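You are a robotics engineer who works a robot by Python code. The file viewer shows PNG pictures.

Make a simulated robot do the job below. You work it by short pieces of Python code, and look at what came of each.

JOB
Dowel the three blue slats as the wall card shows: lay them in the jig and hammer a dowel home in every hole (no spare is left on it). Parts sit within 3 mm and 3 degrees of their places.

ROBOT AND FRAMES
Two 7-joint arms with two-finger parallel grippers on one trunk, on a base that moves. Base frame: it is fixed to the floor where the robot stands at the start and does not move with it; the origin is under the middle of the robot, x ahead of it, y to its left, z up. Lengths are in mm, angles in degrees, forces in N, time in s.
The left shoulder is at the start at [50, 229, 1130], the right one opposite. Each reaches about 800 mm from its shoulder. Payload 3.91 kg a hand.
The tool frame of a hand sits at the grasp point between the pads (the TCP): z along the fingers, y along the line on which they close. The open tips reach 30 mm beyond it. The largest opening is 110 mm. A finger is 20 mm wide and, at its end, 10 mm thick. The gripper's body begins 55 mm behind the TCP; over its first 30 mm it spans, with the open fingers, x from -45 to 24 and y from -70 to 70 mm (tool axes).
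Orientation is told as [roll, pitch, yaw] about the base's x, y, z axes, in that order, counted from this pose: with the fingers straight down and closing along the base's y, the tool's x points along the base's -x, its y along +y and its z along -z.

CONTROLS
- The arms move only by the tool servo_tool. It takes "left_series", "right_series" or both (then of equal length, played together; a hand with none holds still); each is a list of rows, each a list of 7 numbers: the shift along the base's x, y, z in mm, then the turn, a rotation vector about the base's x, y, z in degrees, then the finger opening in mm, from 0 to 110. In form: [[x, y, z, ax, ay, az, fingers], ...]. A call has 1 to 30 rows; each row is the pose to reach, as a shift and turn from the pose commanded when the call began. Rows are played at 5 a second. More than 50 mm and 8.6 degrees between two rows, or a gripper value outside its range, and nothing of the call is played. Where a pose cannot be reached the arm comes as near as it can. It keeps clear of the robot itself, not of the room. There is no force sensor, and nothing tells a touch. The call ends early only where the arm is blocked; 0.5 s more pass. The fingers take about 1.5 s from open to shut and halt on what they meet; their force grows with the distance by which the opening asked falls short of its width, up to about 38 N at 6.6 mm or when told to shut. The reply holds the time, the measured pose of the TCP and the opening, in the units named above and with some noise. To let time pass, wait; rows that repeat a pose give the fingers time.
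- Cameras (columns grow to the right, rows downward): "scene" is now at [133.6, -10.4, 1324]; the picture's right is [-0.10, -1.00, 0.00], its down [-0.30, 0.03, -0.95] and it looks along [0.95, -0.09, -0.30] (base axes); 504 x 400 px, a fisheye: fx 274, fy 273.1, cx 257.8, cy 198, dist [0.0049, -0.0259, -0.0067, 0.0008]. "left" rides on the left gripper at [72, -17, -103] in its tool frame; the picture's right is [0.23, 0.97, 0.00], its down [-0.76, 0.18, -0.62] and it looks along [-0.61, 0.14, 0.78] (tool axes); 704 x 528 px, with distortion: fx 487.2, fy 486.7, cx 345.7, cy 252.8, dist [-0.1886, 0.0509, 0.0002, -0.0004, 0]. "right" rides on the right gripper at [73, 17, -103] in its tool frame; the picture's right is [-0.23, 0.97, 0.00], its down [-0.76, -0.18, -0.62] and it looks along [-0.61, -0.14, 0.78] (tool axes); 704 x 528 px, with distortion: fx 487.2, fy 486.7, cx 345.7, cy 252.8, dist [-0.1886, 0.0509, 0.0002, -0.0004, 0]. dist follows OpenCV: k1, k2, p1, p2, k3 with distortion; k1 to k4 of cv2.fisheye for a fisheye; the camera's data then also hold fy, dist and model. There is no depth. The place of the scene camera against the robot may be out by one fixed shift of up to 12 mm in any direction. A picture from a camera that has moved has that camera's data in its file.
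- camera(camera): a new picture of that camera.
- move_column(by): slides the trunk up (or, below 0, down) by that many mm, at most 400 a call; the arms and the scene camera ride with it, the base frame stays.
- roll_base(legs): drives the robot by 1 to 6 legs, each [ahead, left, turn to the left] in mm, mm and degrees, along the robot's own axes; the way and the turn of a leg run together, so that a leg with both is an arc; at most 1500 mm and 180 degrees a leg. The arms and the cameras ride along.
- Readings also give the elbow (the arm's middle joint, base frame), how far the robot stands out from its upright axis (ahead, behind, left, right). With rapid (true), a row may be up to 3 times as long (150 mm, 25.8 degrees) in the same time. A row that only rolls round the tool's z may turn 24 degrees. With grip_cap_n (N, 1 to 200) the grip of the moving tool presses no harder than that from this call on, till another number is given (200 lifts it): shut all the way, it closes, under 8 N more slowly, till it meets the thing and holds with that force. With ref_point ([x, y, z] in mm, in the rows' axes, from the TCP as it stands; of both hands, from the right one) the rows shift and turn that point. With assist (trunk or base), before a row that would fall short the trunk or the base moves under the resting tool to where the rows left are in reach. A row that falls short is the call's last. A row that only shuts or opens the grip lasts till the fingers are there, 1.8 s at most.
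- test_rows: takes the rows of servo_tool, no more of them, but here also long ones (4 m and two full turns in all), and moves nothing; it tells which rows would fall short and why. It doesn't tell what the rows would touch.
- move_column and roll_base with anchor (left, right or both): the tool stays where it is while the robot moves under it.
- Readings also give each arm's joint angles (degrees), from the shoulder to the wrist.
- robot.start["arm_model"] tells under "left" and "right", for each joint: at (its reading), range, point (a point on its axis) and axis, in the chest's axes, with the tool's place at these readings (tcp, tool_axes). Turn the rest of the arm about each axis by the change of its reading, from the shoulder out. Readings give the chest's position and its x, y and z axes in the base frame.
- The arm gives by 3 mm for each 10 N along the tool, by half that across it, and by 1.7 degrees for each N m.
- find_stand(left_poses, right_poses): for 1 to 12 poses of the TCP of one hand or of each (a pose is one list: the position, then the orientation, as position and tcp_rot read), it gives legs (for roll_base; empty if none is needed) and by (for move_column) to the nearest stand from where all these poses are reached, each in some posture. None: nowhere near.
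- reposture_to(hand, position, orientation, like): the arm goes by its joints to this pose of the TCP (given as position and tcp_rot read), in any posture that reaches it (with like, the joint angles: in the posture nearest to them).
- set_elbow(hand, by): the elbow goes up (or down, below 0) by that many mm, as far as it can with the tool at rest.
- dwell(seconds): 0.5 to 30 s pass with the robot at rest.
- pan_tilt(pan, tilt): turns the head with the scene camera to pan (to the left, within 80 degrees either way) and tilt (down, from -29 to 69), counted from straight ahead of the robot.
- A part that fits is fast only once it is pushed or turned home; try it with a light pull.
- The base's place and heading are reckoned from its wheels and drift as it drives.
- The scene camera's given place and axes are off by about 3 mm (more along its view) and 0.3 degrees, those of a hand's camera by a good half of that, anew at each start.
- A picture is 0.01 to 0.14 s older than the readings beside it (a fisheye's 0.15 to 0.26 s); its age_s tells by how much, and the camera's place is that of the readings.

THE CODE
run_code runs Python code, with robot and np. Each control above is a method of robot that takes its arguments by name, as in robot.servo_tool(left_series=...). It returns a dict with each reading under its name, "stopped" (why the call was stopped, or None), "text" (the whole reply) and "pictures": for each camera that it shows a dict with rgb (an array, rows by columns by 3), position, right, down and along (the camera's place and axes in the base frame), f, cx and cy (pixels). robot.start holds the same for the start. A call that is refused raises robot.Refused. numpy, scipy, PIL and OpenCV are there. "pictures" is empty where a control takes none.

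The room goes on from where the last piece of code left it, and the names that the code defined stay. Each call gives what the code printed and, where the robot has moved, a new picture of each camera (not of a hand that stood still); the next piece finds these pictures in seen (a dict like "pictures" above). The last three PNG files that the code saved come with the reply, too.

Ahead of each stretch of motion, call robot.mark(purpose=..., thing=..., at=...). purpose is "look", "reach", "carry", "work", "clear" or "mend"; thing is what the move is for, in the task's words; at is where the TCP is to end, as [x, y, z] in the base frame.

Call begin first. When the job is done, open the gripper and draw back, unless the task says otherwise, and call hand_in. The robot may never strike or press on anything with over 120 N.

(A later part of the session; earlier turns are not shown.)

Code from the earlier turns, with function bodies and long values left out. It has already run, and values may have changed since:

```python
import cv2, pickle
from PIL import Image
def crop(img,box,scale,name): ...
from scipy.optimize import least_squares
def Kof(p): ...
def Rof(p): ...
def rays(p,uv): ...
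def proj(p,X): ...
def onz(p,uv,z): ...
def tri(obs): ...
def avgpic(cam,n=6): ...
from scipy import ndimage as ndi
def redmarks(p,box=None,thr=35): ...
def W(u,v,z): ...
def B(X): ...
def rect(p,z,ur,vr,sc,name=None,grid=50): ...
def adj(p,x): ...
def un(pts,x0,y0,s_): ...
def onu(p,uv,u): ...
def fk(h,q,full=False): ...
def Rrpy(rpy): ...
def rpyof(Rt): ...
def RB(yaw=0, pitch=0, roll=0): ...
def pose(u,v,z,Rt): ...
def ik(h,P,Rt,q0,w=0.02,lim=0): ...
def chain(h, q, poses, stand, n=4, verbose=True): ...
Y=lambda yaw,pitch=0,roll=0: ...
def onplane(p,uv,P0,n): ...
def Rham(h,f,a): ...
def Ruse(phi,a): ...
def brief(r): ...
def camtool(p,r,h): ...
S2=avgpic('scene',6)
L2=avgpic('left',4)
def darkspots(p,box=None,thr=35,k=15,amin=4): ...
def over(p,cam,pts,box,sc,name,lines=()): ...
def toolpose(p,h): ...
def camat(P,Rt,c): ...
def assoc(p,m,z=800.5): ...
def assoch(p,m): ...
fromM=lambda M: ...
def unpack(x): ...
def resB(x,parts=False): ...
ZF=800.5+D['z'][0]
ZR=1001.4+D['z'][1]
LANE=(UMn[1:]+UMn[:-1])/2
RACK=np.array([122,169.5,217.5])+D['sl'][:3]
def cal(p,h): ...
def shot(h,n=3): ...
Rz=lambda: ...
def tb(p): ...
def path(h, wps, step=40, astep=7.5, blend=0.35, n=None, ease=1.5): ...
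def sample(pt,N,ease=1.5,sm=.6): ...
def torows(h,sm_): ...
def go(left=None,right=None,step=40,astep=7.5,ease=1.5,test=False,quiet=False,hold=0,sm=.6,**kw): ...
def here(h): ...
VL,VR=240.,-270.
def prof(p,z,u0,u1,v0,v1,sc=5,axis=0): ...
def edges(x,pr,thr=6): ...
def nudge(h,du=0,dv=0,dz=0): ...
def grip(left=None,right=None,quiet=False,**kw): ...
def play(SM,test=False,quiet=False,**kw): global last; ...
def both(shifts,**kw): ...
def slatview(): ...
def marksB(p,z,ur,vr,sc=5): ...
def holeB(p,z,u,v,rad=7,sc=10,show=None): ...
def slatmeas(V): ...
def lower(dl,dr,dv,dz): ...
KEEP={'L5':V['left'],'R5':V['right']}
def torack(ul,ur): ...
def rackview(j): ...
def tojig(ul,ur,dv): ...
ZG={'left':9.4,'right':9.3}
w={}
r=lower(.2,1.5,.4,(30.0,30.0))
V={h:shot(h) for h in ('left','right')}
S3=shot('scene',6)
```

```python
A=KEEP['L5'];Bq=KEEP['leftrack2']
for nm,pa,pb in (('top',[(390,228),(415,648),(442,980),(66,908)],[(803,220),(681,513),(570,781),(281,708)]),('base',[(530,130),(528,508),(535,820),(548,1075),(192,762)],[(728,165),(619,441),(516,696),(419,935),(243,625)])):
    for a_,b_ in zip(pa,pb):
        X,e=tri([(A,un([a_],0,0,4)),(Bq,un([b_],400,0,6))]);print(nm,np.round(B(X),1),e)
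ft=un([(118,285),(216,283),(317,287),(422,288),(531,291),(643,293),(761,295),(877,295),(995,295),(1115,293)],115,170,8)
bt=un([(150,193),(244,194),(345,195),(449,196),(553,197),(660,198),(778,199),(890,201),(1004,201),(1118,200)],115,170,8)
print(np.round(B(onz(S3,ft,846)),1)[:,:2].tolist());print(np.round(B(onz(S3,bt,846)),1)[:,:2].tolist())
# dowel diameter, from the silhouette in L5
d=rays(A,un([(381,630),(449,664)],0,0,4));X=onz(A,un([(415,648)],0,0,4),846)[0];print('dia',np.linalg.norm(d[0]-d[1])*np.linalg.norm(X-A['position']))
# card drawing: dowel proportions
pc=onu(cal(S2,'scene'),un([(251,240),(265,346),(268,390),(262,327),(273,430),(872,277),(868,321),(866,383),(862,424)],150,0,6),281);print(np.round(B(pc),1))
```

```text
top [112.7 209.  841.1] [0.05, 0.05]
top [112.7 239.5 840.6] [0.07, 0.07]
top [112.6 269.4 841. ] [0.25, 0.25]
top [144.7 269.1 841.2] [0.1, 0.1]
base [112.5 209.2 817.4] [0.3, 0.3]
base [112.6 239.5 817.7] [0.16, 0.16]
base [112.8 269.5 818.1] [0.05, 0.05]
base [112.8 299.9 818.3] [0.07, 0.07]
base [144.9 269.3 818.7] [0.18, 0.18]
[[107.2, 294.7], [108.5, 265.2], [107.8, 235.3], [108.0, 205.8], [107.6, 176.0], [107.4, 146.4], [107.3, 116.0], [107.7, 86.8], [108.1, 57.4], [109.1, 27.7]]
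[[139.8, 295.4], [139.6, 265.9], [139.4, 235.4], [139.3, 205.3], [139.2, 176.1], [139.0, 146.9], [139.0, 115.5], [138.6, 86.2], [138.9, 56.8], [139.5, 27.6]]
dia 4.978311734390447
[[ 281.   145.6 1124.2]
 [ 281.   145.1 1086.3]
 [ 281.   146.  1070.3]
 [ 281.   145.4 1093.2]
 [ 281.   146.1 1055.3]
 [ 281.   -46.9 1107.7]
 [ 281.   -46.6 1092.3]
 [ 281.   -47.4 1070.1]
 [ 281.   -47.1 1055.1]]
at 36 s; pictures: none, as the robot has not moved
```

```python
p=KEEP['leftrack1'];print('bracket edge (left cam)',np.round(B(onz(cal(L2,'left'),[[517,57],[552,68],[513,73],[546,84]],964.5)),1))
DU=[112.7,144.8];DV=[299.7-30.2*k for k in range(10)];ZD=841.0;ZS=846.5
robot.mark(purpose="clear",thing="the third blue slat",at=[float(x) for x in W(LANE[0],VL,905)])
grip(left=35,right=35,quiet=True)
robot.mark(purpose="reach",thing="a dowel in the tray",at=[float(x) for x in W(DU[0],DV[1],856)])
cl,cr=here('left'),here('right')
w=dict(left=[((cl[0],cl[1],895),None,None,25),((70,258,925),Y(0),20),((DU[0]-1,DV[1]-.8,890),None,18,25)],right=[((cr[0],cr[1],895),None,None,25),((cr[0],cr[1]-20,950),None,None)])
go(test=True,**w)
```

```text
bracket edge (left cam) [[141.6 335.6 964.5]
 [141.4 362.8 964.5]
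 [152.8 337.4 964.5]
 [153.2 363.7 964.5]]
18 every row is in reach
at 37 s; pictures: scene, right, left
```

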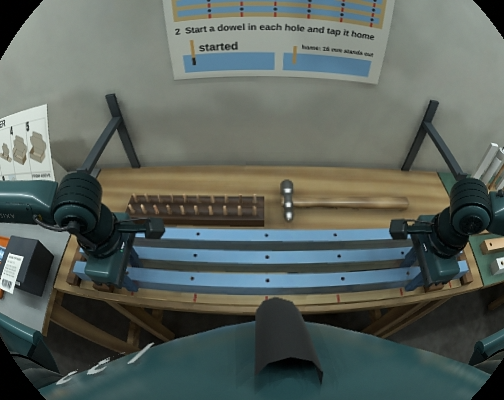

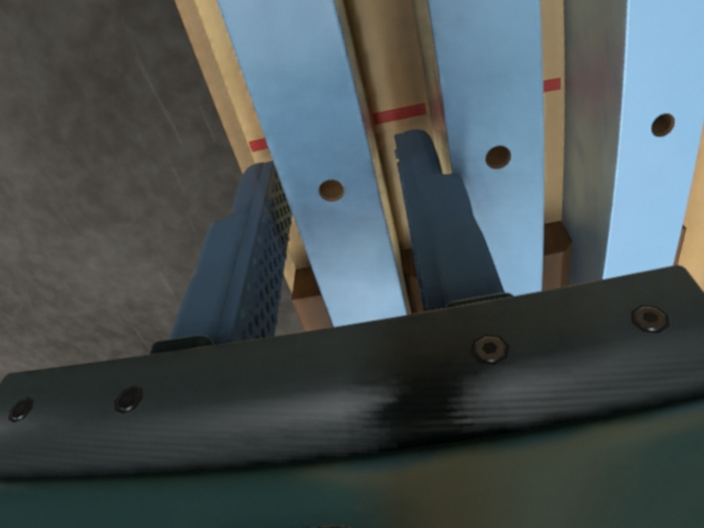

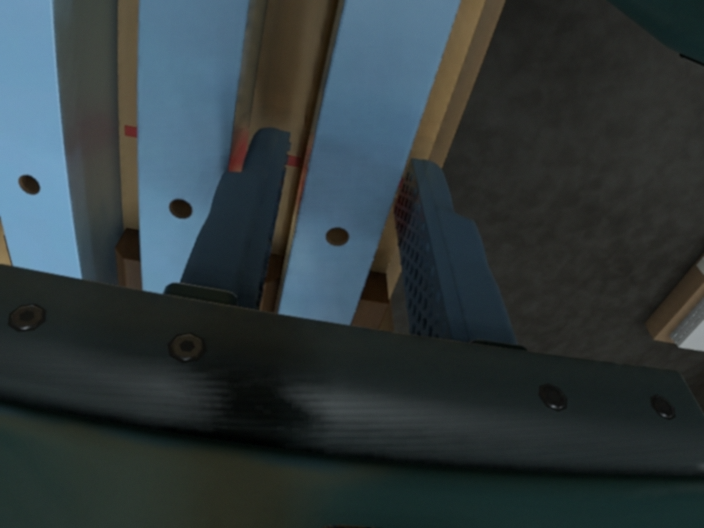

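```python
w['left']=[((cl[0],cl[1],895),None,None,25),((60,250,920),Y(0),20),((DU[0]-1,DV[1]-.8,890),None,18,25)]
r=go(**w)
p=shot('left');KEEP['Lt1']=p;print(tb(p))
rect(p,ZD,(90,170),(190,320),10,'a.png',grid=10)
```

```text
t 40.9 stopped None
  left [111.8 269.8 891.7] [0.1 0.  0.2] w 18.8 q [102, 51, -116, 102, -86, 73, -132] elb [ -96.  468. 1169.]
  right [ -45.6 -284.8  948.7] [ -0.1  -0.  -90.1] w 35.4 q [100, 82, -99, 138, 92, -90, 146] elb [-229. -524. 1141.]
  base [238.7, -27.1, -13.8] chest [237.1, -29.6, 1132.6]
(array([111.3, 269.9, 891. ]), array([-0.11,  0.05,  0.12]))
at 41 s; pictures: scene, right, left, a.png
```

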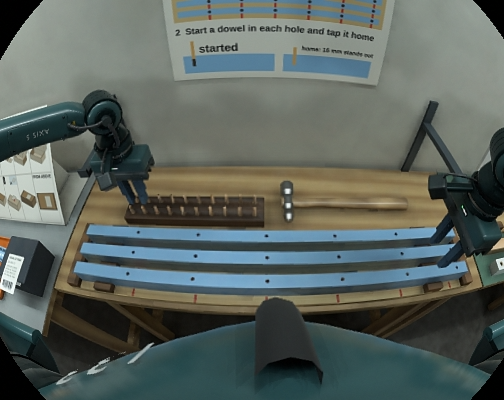

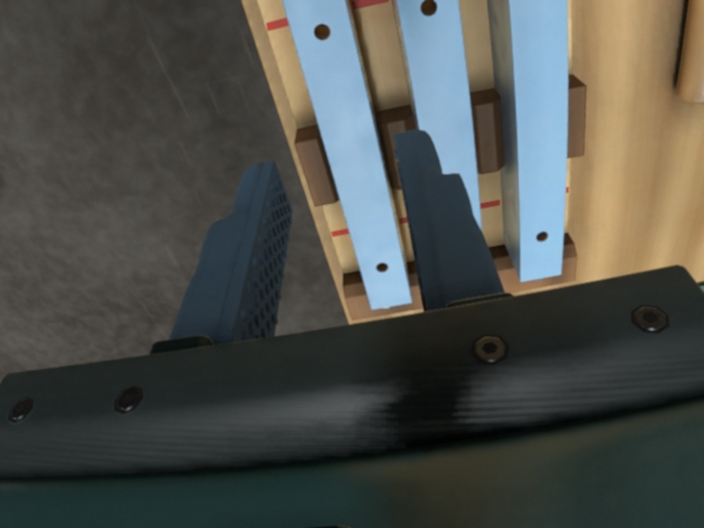

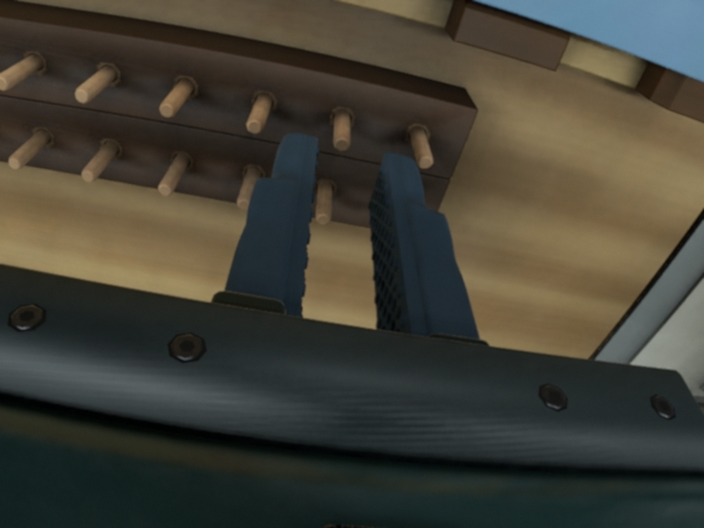

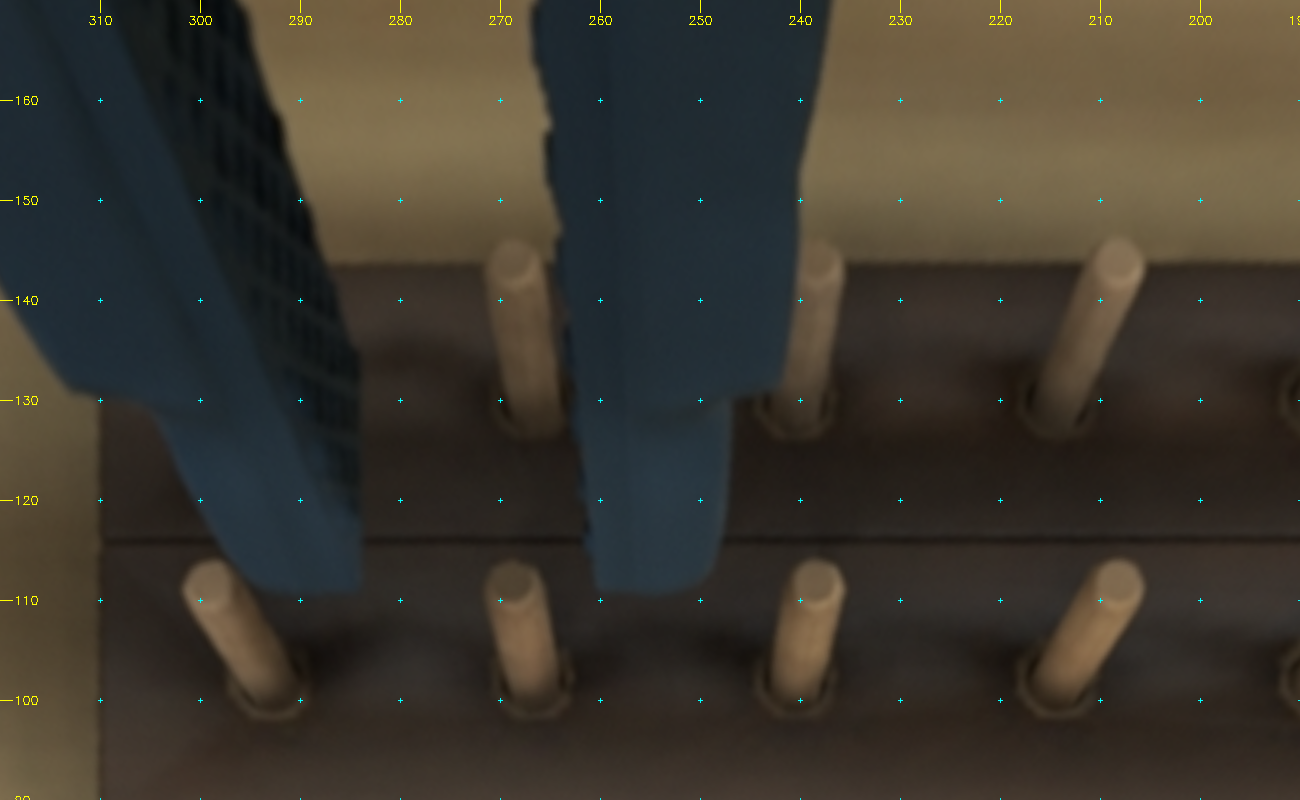

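```python
r=go(left=[(nudge('left',.5,-1.3,-12),None,None),(nudge('left',.5,-1.3,-35),None,None)],step=18,sm=.3,quiet=True)
pa=shot('left');print(tb(pa),here('left'))
r=grip(left=0)
pb=shot('left');print(tb(pb))
a=rect(pa,ZD,(90,150),(230,305),10,grid=10);b=rect(pb,ZD,(90,150),(230,305),10,grid=10);Image.fromarray(np.hstack([a,b])).save('a.png')
KEEP['Lt2']=pa;KEEP['Lt3']=pb
```

```text
(array([111.7, 266.8, 856.1]), array([-0.16, -0.06,  0.11])) [112.2 267.4 855. ]
t 42.6 stopped None
  left [112.3 266.7 856. ] [0.1 0.  0.3] w 4.6 q [98, 49, -117, 100, -88, 69, -131] elb [ -91.  463. 1154.]
  right [ -45.6 -284.6  948.5] [ -0.1   0.1 -89.9] w 35.4 q [100, 82, -99, 138, 92, -90, 146] elb [-229. -524. 1141.]
  base [238.7, -27.0, -13.8] chest [237.2, -29.5, 1132.6]
(array([111.6, 267.2, 855.9]), array([-0.12, -0.06,  0.13]))
at 43 s; pictures: scene, left, a.png
```

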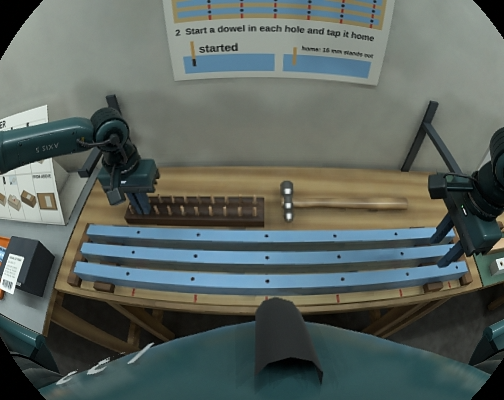

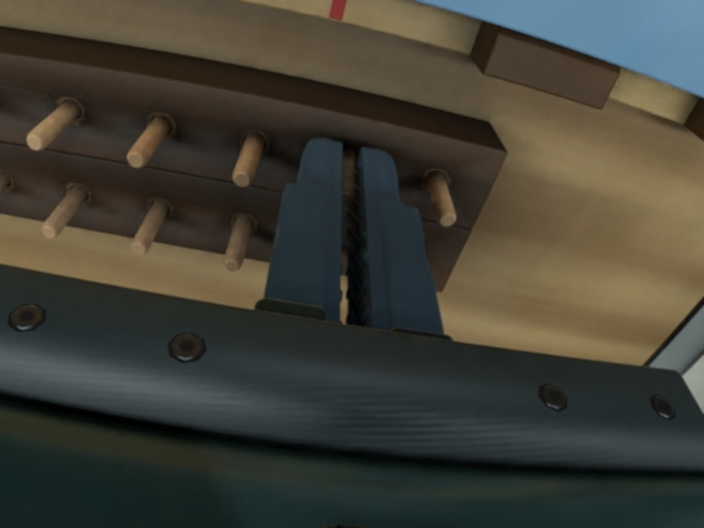

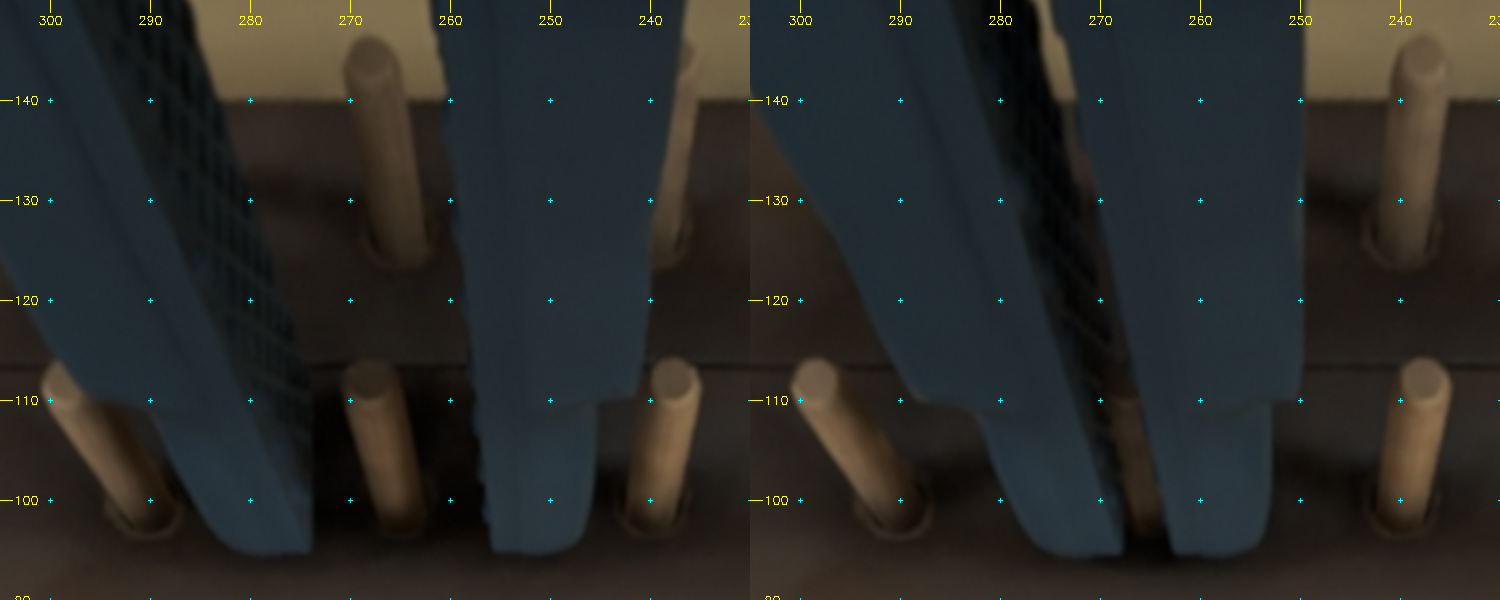

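```python
HU=[-46.6,-1.8,43.2];HVs=[255.0,130.6,3.4,-125.9,-257.2,-386.5]
robot.mark(purpose="carry",thing="a dowel, to the front slat's first hole",at=[float(x) for x in W(HU[0],HVs[0],893)])
c=here('left')
r=go(left=[((c[0],c[1],884),None,None,18),((c[0]-8,c[1],920),None,None,30),((HU[0]+12,HVs[0],922),None,None),((HU[0],HVs[0],915),None,None,20)],step=38)
p=shot('left');print(tb(p),here('left'));KEEP['Lh1']=p
a=rect(p,ZS,(-70,0),(220,290),10,grid=10);b=rect(p,p['P'][2]-55,(-70,0),(220,290),10,grid=10);Image.fromarray(np.hstack([a,b])).save('a.png')
crop(p['rgb'],(280,40,420,200),7,'b.png')
```

```text
t 44.8 stopped None
  left [-48.2 254.9 916.4] [0.1 0.  0.3] w 4.6 q [109, 68, -118, 138, -92, 78, -111] elb [-175.  520. 1168.]
  right [ -45.6 -284.7  948.5] [ -0.1   0.1 -89.9] w 35.4 q [100, 82, -100, 138, 92, -90, 146] elb [-229. -524. 1141.]
  base [238.7, -27.1, -13.8] chest [237.1, -29.5, 1132.6]
(array([-47.1, 256.4, 915.8]), array([-0.12, -0.06,  0.21])) [-46.6 255.  915. ]
at 45 s; pictures: scene, left, a.png, b.png
```

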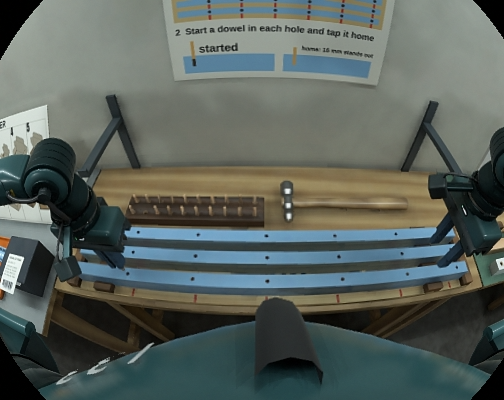

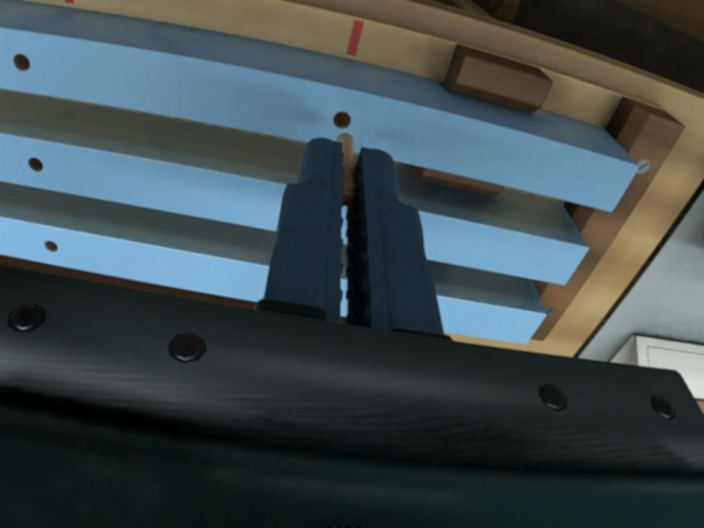

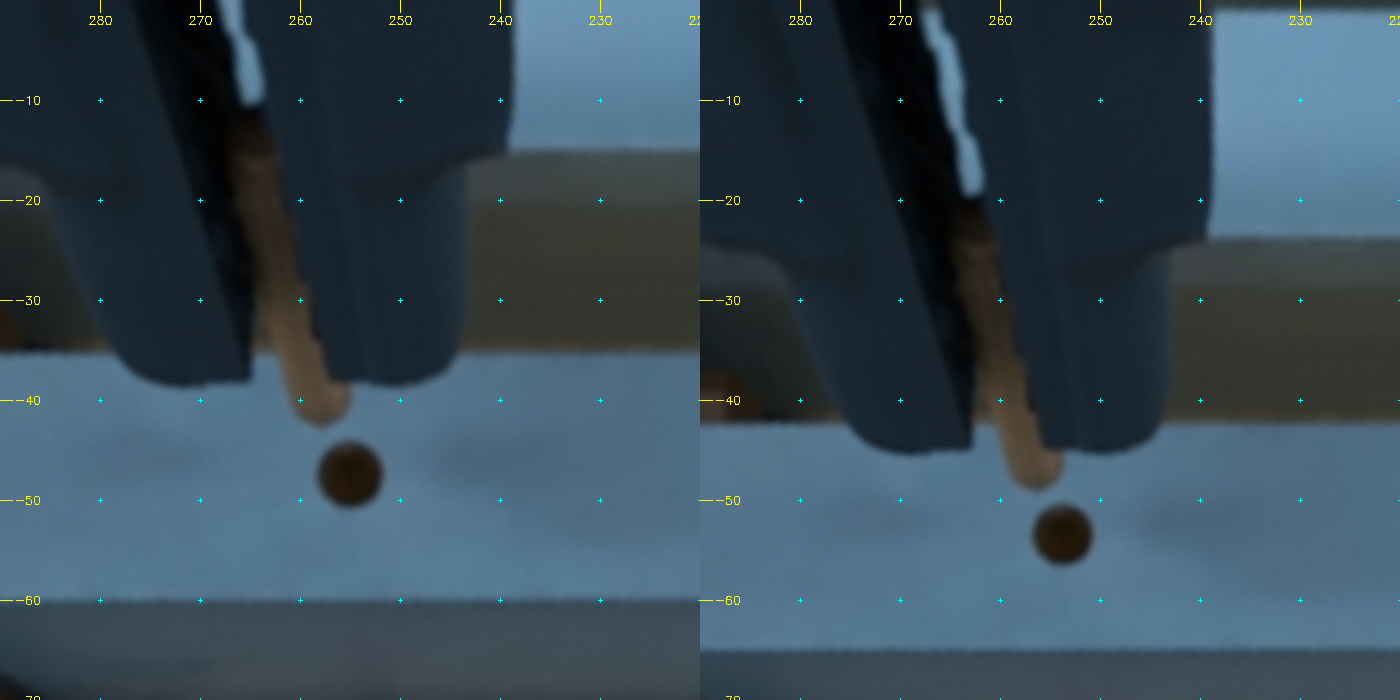

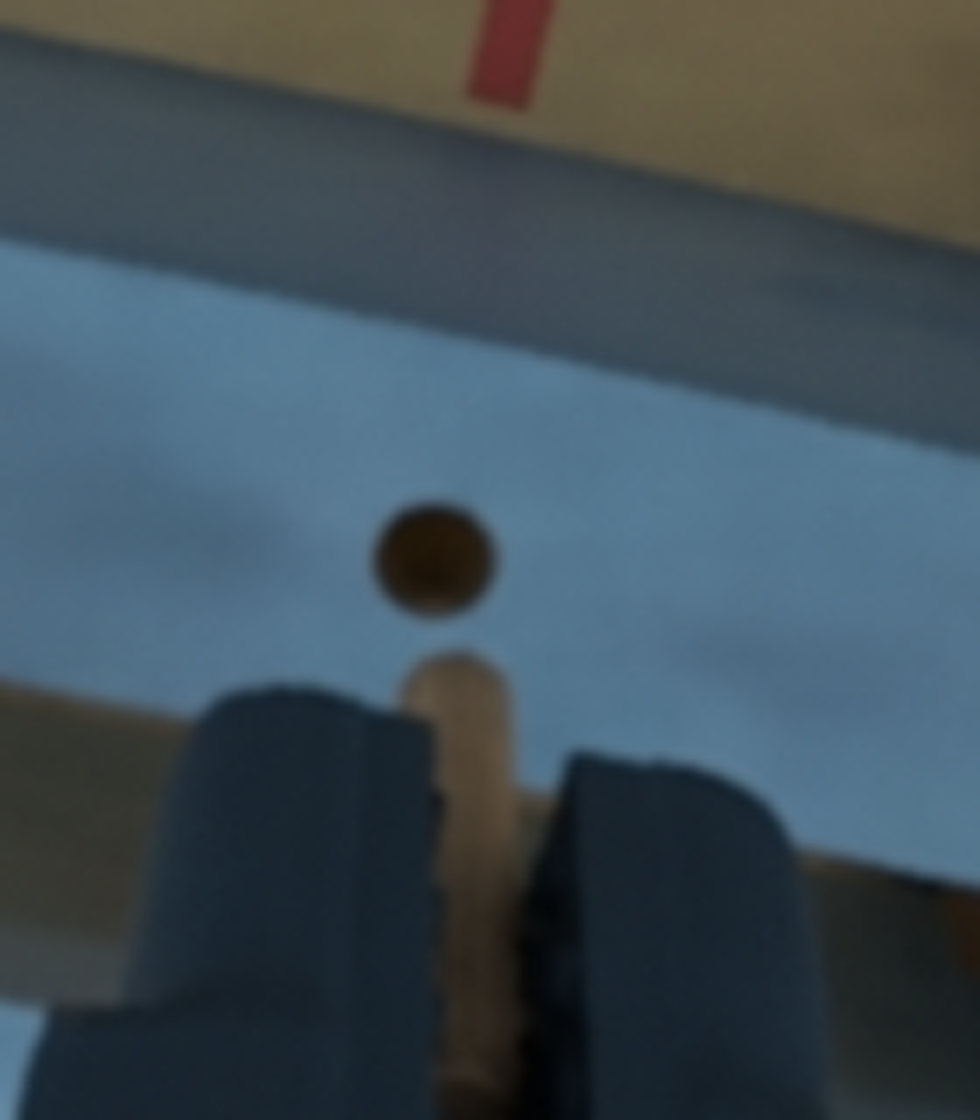

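```python
def tipB(p,zt=54.5,sc=20,show=None):
    # dowel tip centre, from the rounded near end of its outline against the blue slat
    T=B(p['P']+p['Rt']@np.array([0,0,zt]));C=B(p['position'])
    ur=(T[0]-8,T[0]+5);vr=(T[1]-6,T[1]+6)
    im=rect(p,T[2],ur,vr,sc,grid=0).astype(float)
    wood=im[...,0]-0.95*im[...,2];br=im[...,0]
    hi=np.percentile(wood[(wood>10)&(br>80)],70) if ((wood>10)&(br>80)).sum()>100 else 40
    blue=(im[...,2]>im[...,0]*1.25)&(im[...,2]>100);lo=np.median(wood[blue])
    m=(wood>(hi+lo)/2)&(br>0.62*np.percentile(br[wood>10],90))
    lab,n=ndi.label(m);sz=ndi.sum(m,lab,range(1,n+1));m=lab==(1+int(np.argmax(sz)))
    cs=max(cv2.findContours(m.astype(np.uint8),cv2.RETR_EXTERNAL,cv2.CHAIN_APPROX_NONE)[0],key=len)[:,0,:]
    P=np.c_[ur[1]-cs[:,1]/sc,vr[1]-cs[:,0]/sc];d=(T-C)[:2];d/=np.linalg.norm(d)
    s_=P@d;sel=s_<s_.min()+1.9
    f=least_squares(lambda c:np.linalg.norm(P[sel]-c,axis=1)-2.6,P[np.argmin(s_)]+d*2.6)
    if show is not None:
        o=im.astype(np.uint8);cv2.circle(o,(int((vr[1]-f.x[1])*sc),int((ur[1]-f.x[0])*sc)),int(2.6*sc),(255,0,0),1);show.append(o)
    return np.r_[f.x,T[2]],np.std(f.fun),np.r_[f.x-T[:2]]
def planez(p,i,j):
    # height of the slat tops from the spacing of two holes of one slat
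    out=[];a=holeB(p,ZS,HU[j],HVs[i],rad=8)
    for i2 in (i-1,i+1):
        if not 0<=i2<6: continue
        uv=proj(p,W(HU[j],HVs[i2],ZS))[0]
        if not(12<uv[0]<692 and 12<uv[1]<260): continue
        b=holeB(p,ZS,HU[j],HVs[i2],rad=8)
        if a is None or b is None or not(5.5<b[2]<7.5 and 5.5<b[3]<7.5): continue
        k=abs(HVs[i]-HVs[i2])/np.linalg.norm(a[:2]-b[:2]);out.append(p['position'][2]-(p['position'][2]-ZS)*k)
    return out
HVs=[255.0,130.8,3.6,-125.6,-257.0,-386.3]
sh=[];print(tipB(p,show=sh),holeB(p,ZS,HU[0],HVs[0],rad=8),planez(p,0,0));Image.fromarray(sh[0]).save('a.png')
for j in range(3): print(holeB(p,ZS,HU[j],HVs[1],rad=8))
print(edges(*prof(p,ZS,-70,70,205,235,sc=10),thr=2.5))
```

```text
(array([-46.53724221, 256.4058384 , 861.33529901]), np.float64(0.05978560421469443), array([0.51265642, 0.16237588])) [-47.45821406 254.99492844   6.39696496   6.39828358] [np.float64(846.1607148480216)]
[-47.16777984 131.03982684   6.38416511   6.45179655]
[ -2.27753943 131.22189274   6.35394343   6.35580984]
[ 42.93828404 132.120182     6.20578327   6.31598112]
[(55.1, 12), (30.1, 9), (9.8, 11), (-15.0, 7), (-35.2, 7), (-59.9, 7)]
at 45 s; pictures: a.png
```

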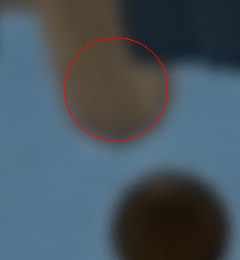

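```python
robot.mark(purpose="work",thing="start the dowel in the front slat's first hole",at=[float(x) for x in W(HU[0],HVs[0],893)])
r=go(left=[(nudge('left',-.8,-1.4,-11),None,None)],step=10,quiet=True)
p=shot('left');print(tb(p),here('left'));KEEP['Lh2']=p
print(tipB(p),planez(p,0,0),holeB(p,ZS,HU[0],HVs[1],rad=8))
rect(p,ZS,(-62,-30),(239,271),25,'a.png',grid=2)
```

```text
(array([-46.9, 254.4, 903.6]), array([-0.09, -0.11,  0.12])) [-47.4 253.6 904. ]
(array([-46.58595003, 254.25500643, 849.11150689]), np.float64(0.18020484354137722), array([ 0.20075678, -0.02206236])) [] [-47.20241672 131.35019595   6.19753311   6.29231536]
at 46 s; pictures: scene, left, a.png
```

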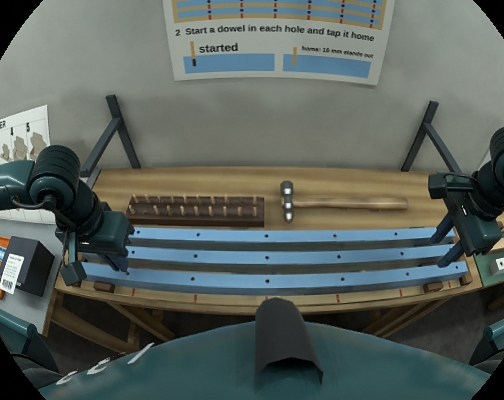

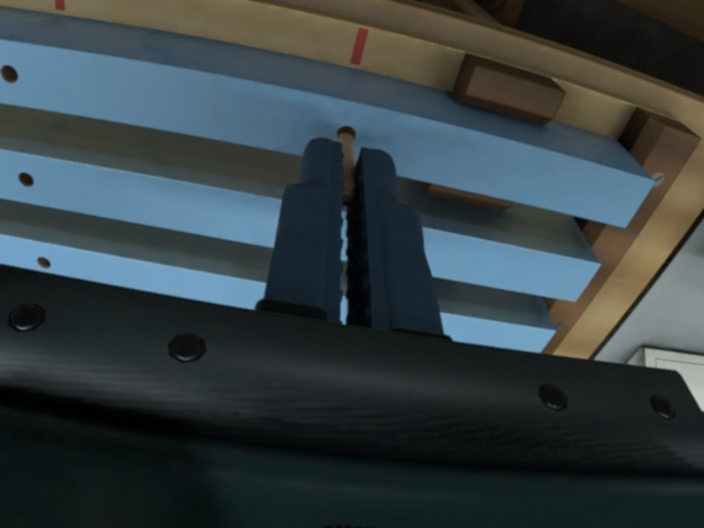

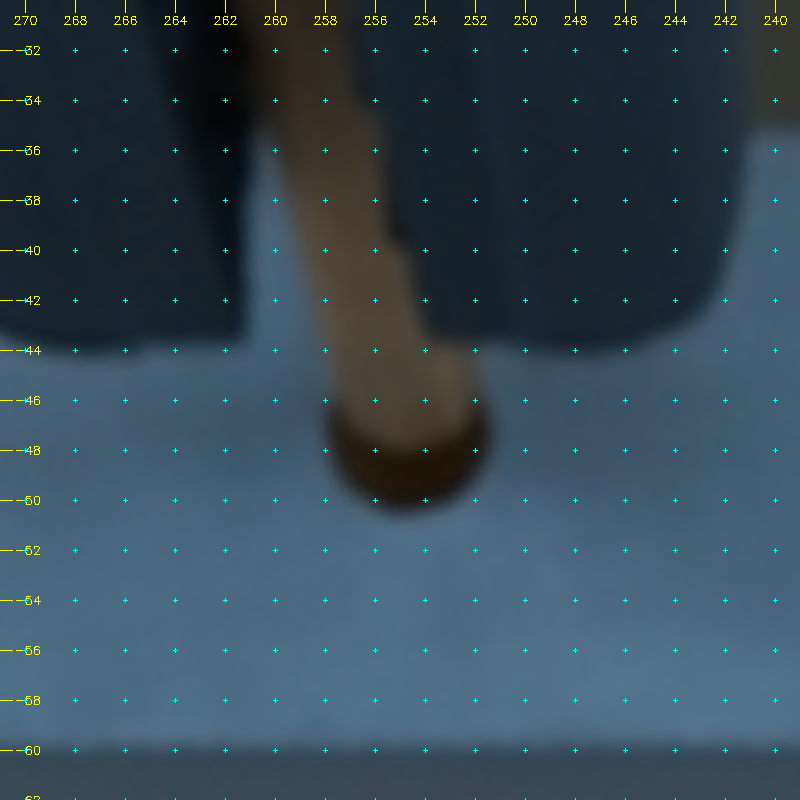

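```python
def zplane(p,us=None,vr=None):
    # camera height above the slat tops from the slats' edges
    T=B(p['P']);vr=vr or (T[1]-50,T[1]-22)
    return edges(*prof(p,ZS,-70,70,vr[0],vr[1],sc=10),thr=2.5)
r=go(left=[(nudge('left',-.3,.2,-2),None,None),(nudge('left',-.3,.2,-10.5),None,None)],step=6,sm=.2)
p=shot('left');print(tb(p),here('left'));KEEP['Lh3']=p
print(zplane(p))
rect(p,ZS,(-62,-10),(235,275),20,'a.png',grid=2)
```

```text
t 46.9 stopped None
  left [-47.3 254.4 893.6] [ 0.1 -0.1  0.3] w 4.6 q [106, 67, -119, 138, -97, 76, -110] elb [-169.  519. 1161.]
  right [ -45.6 -284.7  948.5] [ -0.1   0.1 -89.9] w 35.4 q [100, 82, -100, 138, 92, -90, 146] elb [-229. -524. 1141.]
  base [238.7, -27.1, -13.8] chest [237.2, -29.6, 1132.5]
(array([-47.1, 254.6, 892. ]), array([-0.09, -0.06,  0.09])) [-47.7 253.8 893.5]
[(36.0, 15), (28.2, 11), (8.0, 12), (-16.6, 7), (-36.7, 9), (-61.2, 7)]
at 47 s; pictures: scene, left, a.png
```

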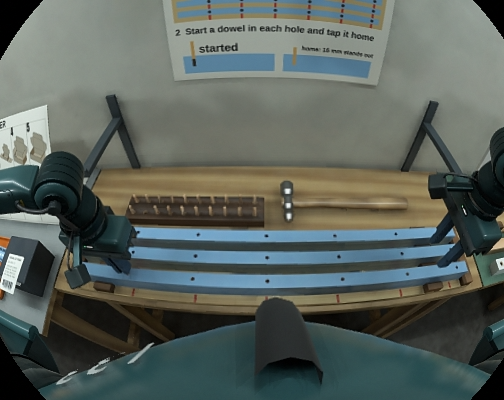

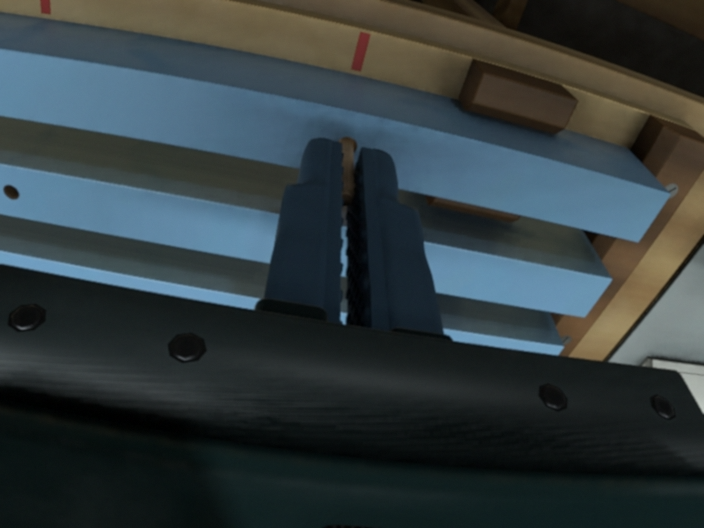

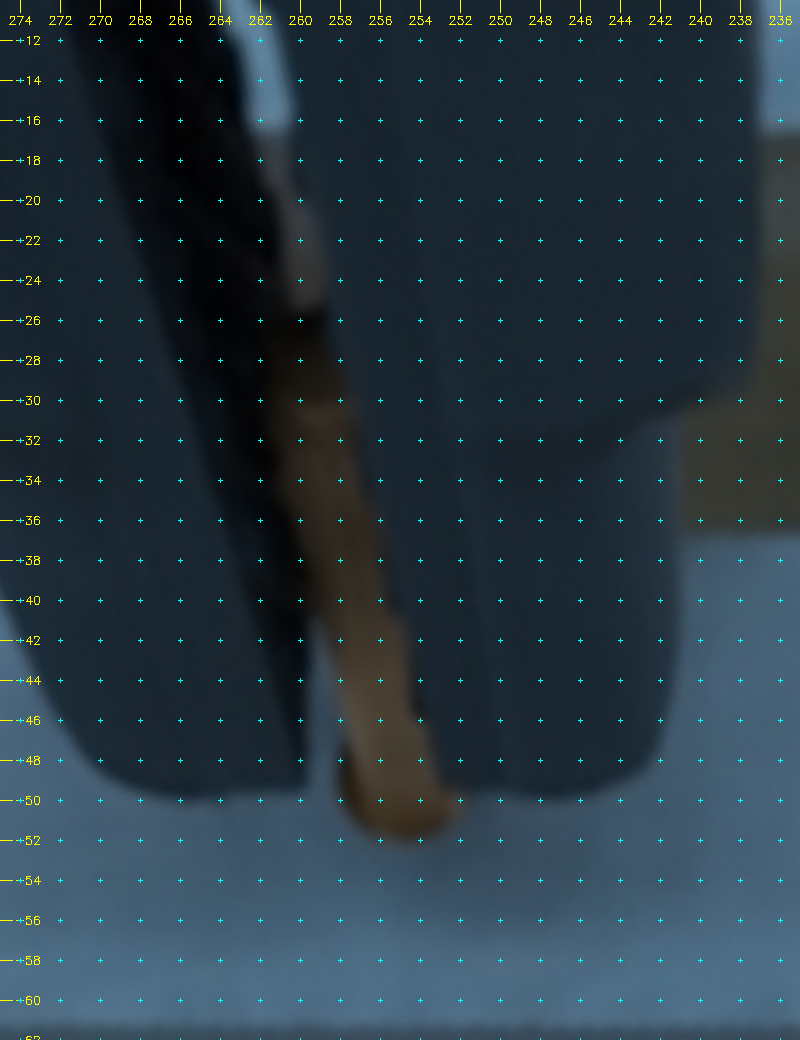

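```python
def edgepos(p,u,vr,z=None,w=3.5):
    x,pr=prof(p,ZS if z is None else z,u-w,u+w,vr[0],vr[1],sc=20);g=np.abs(ndi.gaussian_filter1d(pr[:,2],5,order=1));i=np.argmax(g[8:-8])+8
    a,b,c_=g[i-1:i+2];return x[i]-(.5*(a-c_)/(a-2*b+c_))/20
def height(p,side=-1):
    T=B(p['P']);vr=sorted((T[1]+side*22,T[1]+side*50))
    e=[edgepos(p,u,vr) for u in (HU[0]-12.9,HU[2]-12.6)]
    return (p['position'][2]-ZS)*90.15/(e[1]-e[0])-(p['position'][2]-p['P'][2])
print([round(height(KEEP[k]),2) for k in ('Lh1','Lh2','Lh3')])
r=go(left=[(nudge('left',0,0,-4),None,None)],step=4,ease=.5,quiet=True)
p=shot('left');print(tb(p),here('left'),height(p));KEEP['Lh4']=p
Image.fromarray(np.hstack([cv2.resize(KEEP[k]['rgb'][120:220,315:385],None,fx=8,fy=8,interpolation=cv2.INTER_CUBIC) for k in ('Lh1','Lh3','Lh4')])).save('a.png')
```

```text
[np.float64(69.59), np.float64(58.04), np.float64(46.66)]
(array([-46. , 253.6, 890.2]), array([-0.25, -0.01,  0.17])) [-47.7 253.8 889.5] 44.298664726985095
at 48 s; pictures: scene, a.png
```

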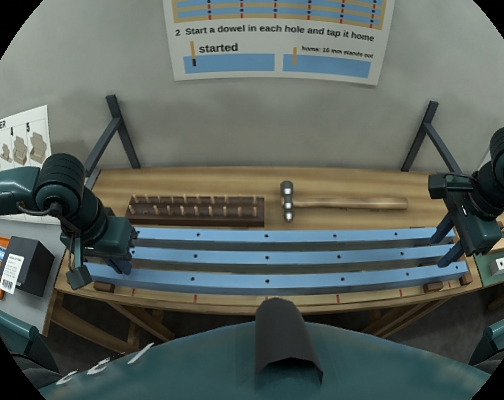

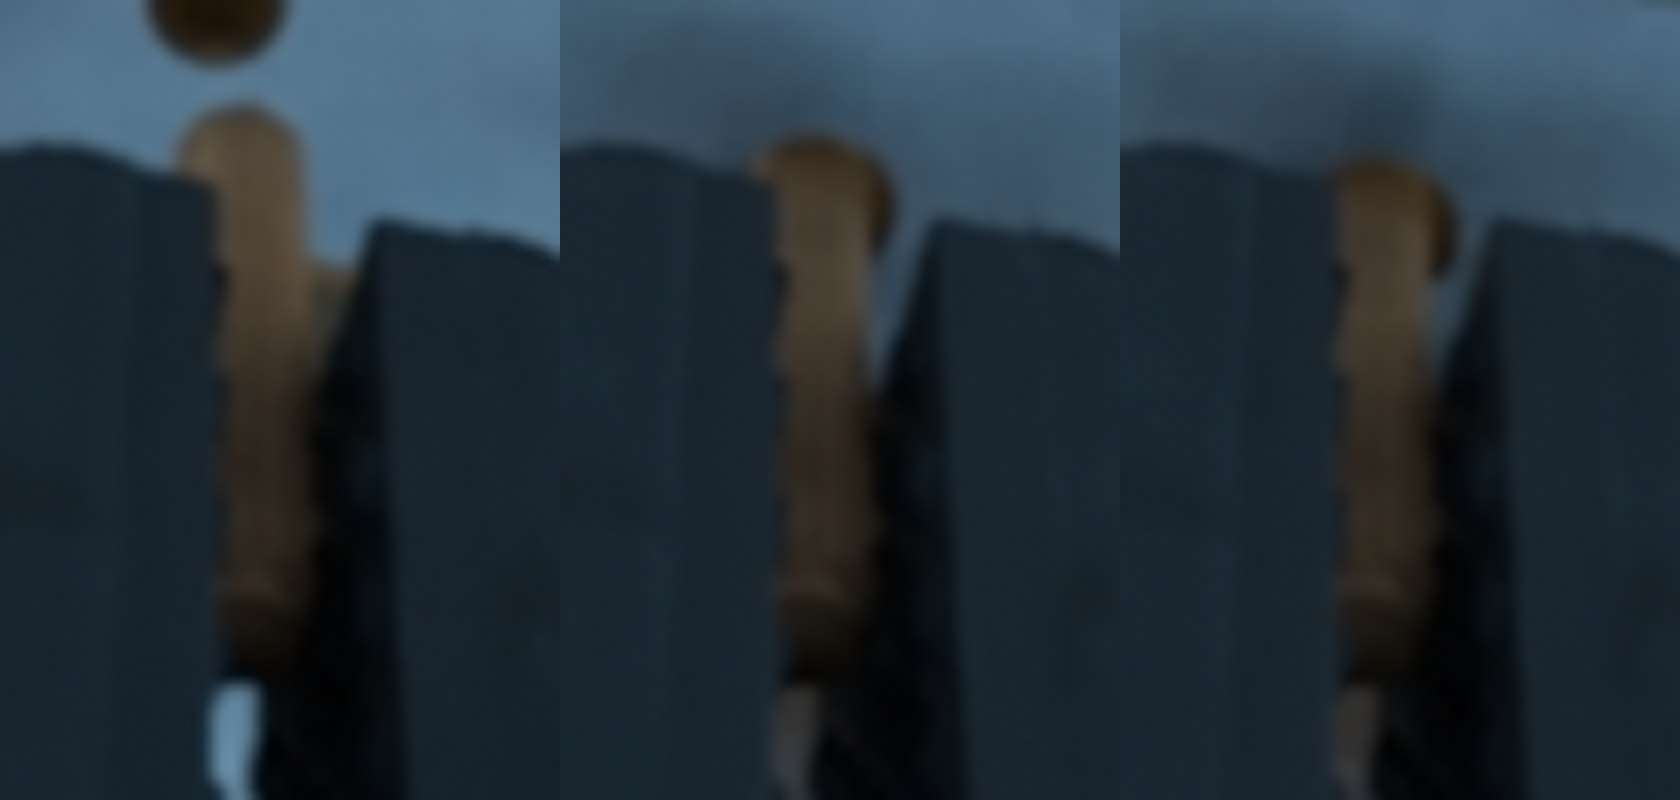

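```python
r=go(left=[(nudge('left',0,0,-3.2),None,None)],step=4,ease=.5,quiet=True)
p=shot('left');print(tb(p),here('left'),height(p));KEEP['Lh5']=p
Image.fromarray(np.hstack([cv2.resize(KEEP[k]['rgb'][120:220,315:385],None,fx=8,fy=8,interpolation=cv2.INTER_CUBIC) for k in ('Lh3','Lh4','Lh5')])).save('a.png')
```

```text
(array([-46.4, 255. , 885.8]), array([ 0.02, -0.03,  0.14])) [-47.7 253.8 886.3] 38.33259188888809
at 48 s; pictures: scene, left, a.png
```

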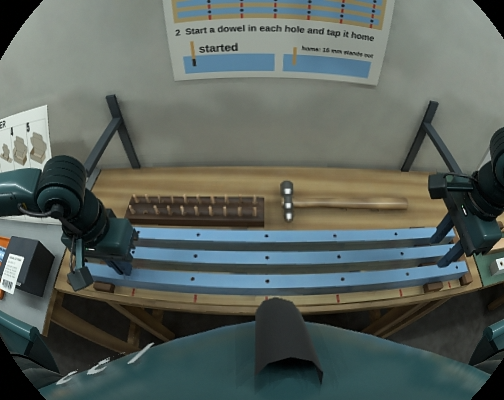

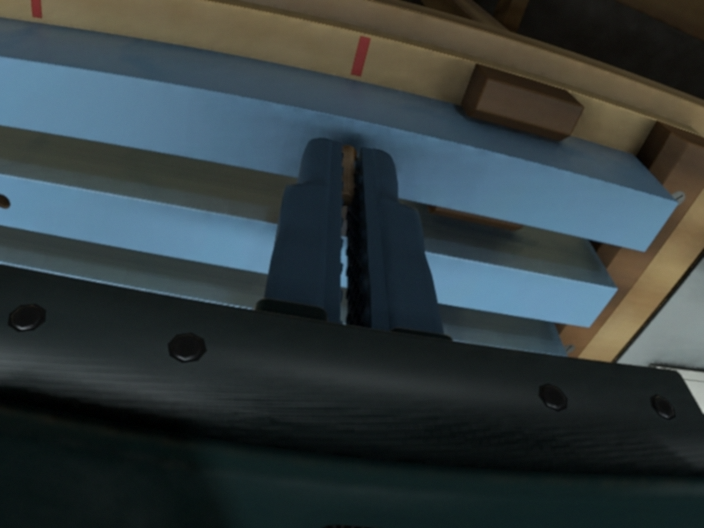

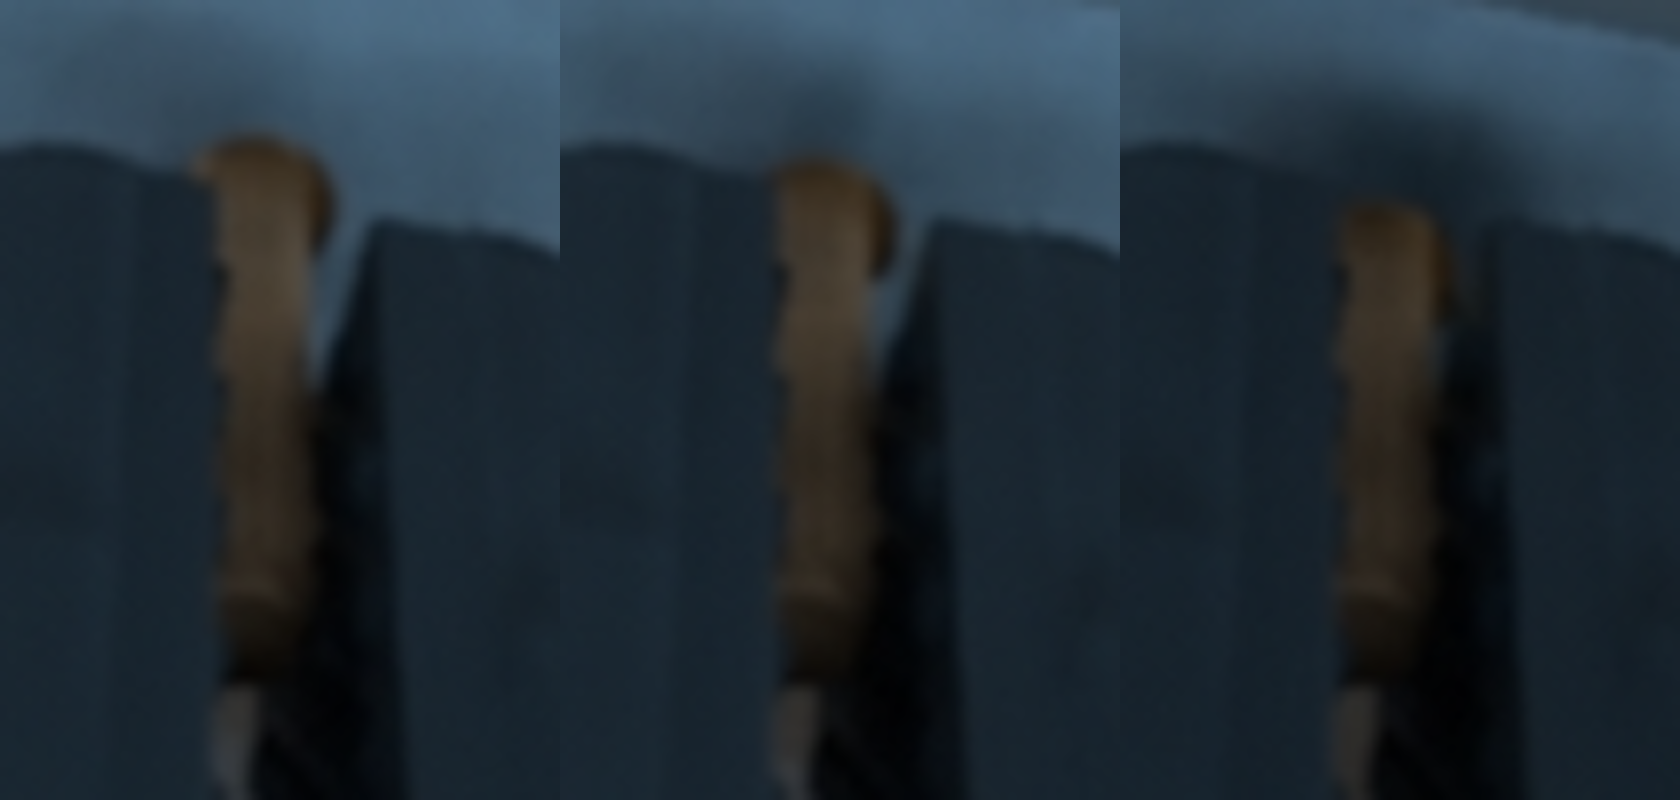

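```python
def height(p,side=-1,ref=None):
    T=B(p['P']);vr=sorted((T[1]+side*22,T[1]+side*50))
    e=[edgepos(p,u,vr) for u in (HU[0]-12.9,HU[1]+11.2)]
    return (p['position'][2]-ZS)*69.8/(e[1]-e[0])-(p['position'][2]-p['P'][2])
print([round(height(KEEP[k]),2) for k in ('Lh1','Lh2','Lh3','Lh4','Lh5')])
robot.mark(purpose="clear",thing="the started dowel",at=[float(x) for x in W(HU[0],HVs[0],915)])
r=grip(left=18,quiet=True)
p=shot('left');print(tb(p),here('left'),height(p));KEEP['Lh6']=p
Image.fromarray(np.hstack([cv2.resize(KEEP[k]['rgb'][120:220,305:395],None,fx=8,fy=8,interpolation=cv2.INTER_CUBIC) for k in ('Lh5','Lh6')])).save('a.png')
```

```text
[np.float64(69.7), np.float64(58.04), np.float64(46.6), np.float64(44.22), np.float64(40.29)]
(array([-46.4, 254.9, 885.7]), array([ 0.02, -0.03,  0.14])) [-47.7 253.8 886.3] 40.27091684466569
at 49 s; pictures: scene, left, a.png
```

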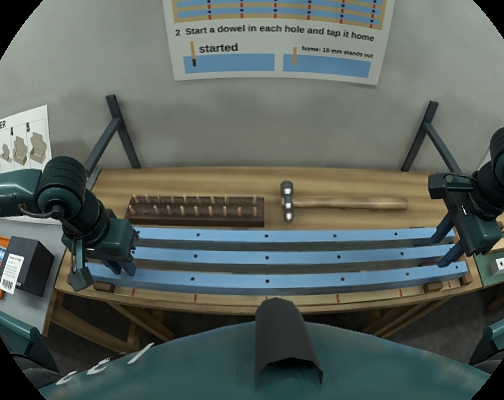

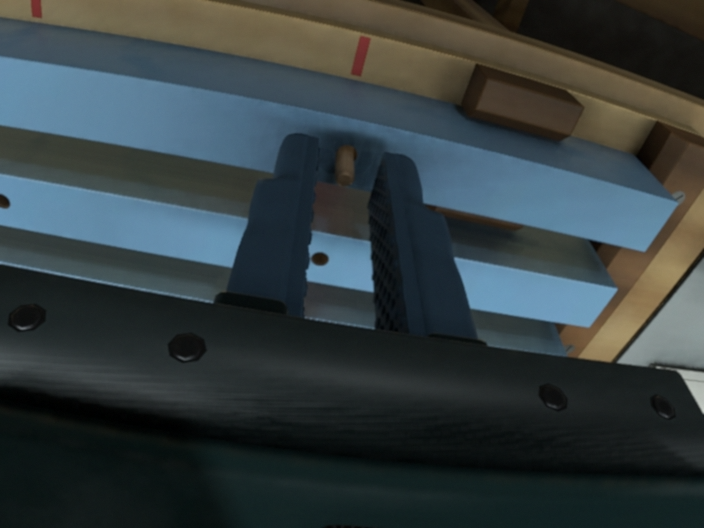

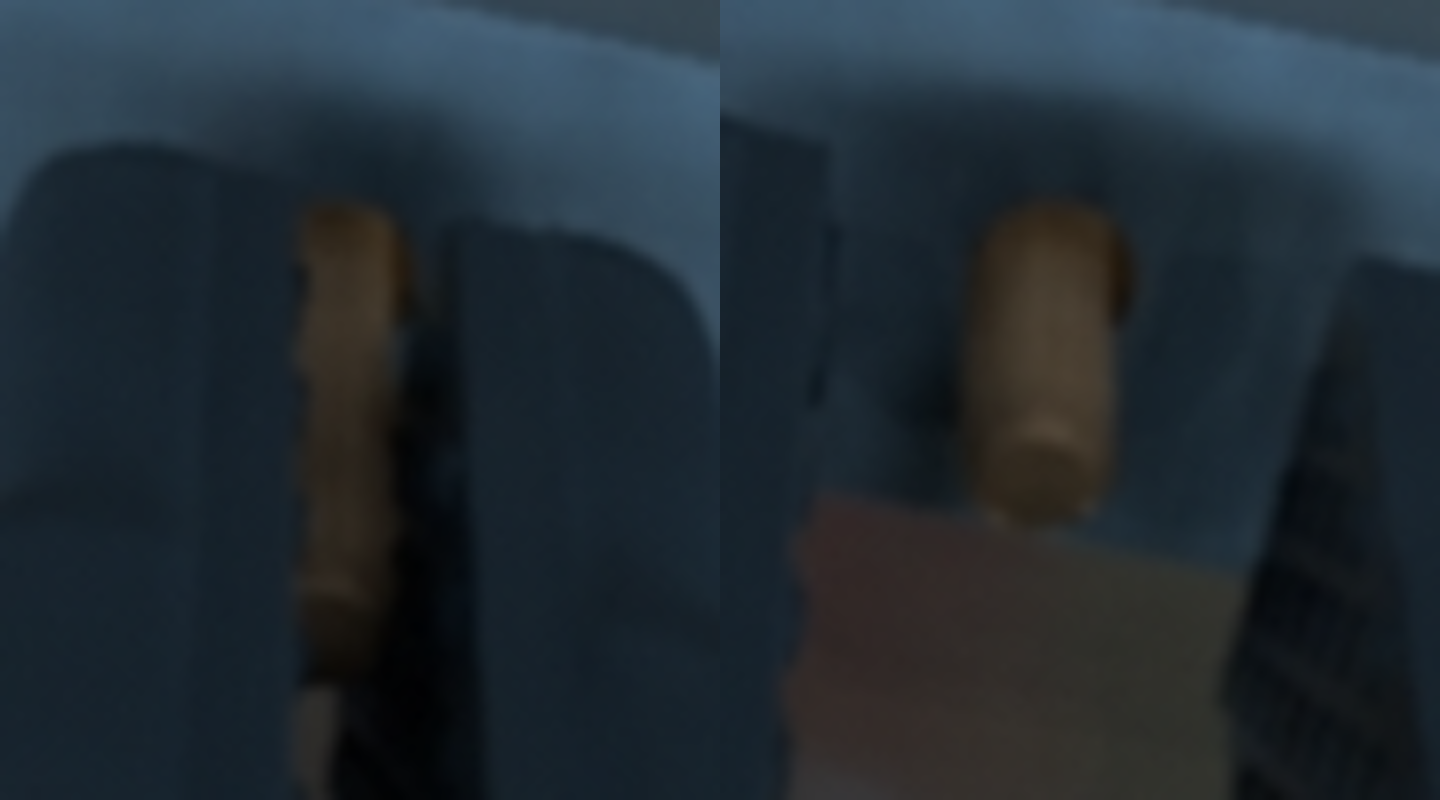

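```python
def standout(p,uvtop,uvhole,zs):
    H=onz(p,uvhole,zs)[0];d=rays(p,uvtop)[0];C=p['position']
    t=((H-C)[:2]@d[:2])/(d[:2]@d[:2]);X=C+t*d
    return X[2]-zs,np.round(B(H),2),np.round(B(X),2)
p=KEEP['Lh6'];zs=p['P'][2]-40.3
print(standout(p,un([(1037-720,479)],305,120,8),un([(1055-720,272)],305,120,8),zs))
p5=KEEP['Lh5'];print(standout(p5,un([(335,635)],305,120,8),un([(1055-720,272)],305,120,8),zs))
q=dict(p);q['rgb']=(255*np.clip(p['rgb']/130.,0,1)**.8).astype(np.uint8)
a=rect(q,zs,(-56,-28),(243,267),30,grid=2);b=rect(q,zs+16,(-56,-28),(243,267),30,grid=2)
Image.fromarray(np.hstack([a,b])).save('a.png')
```

```text
(np.float64(16.80205079484017), array([-47.74, 255.34, 845.44]), array([-47.59, 254.65, 862.24]))
(np.float64(27.647227482698213), array([-47.72, 255.45, 845.44]), array([-47.7 , 255.39, 873.08]))
at 49 s; pictures: a.png
```

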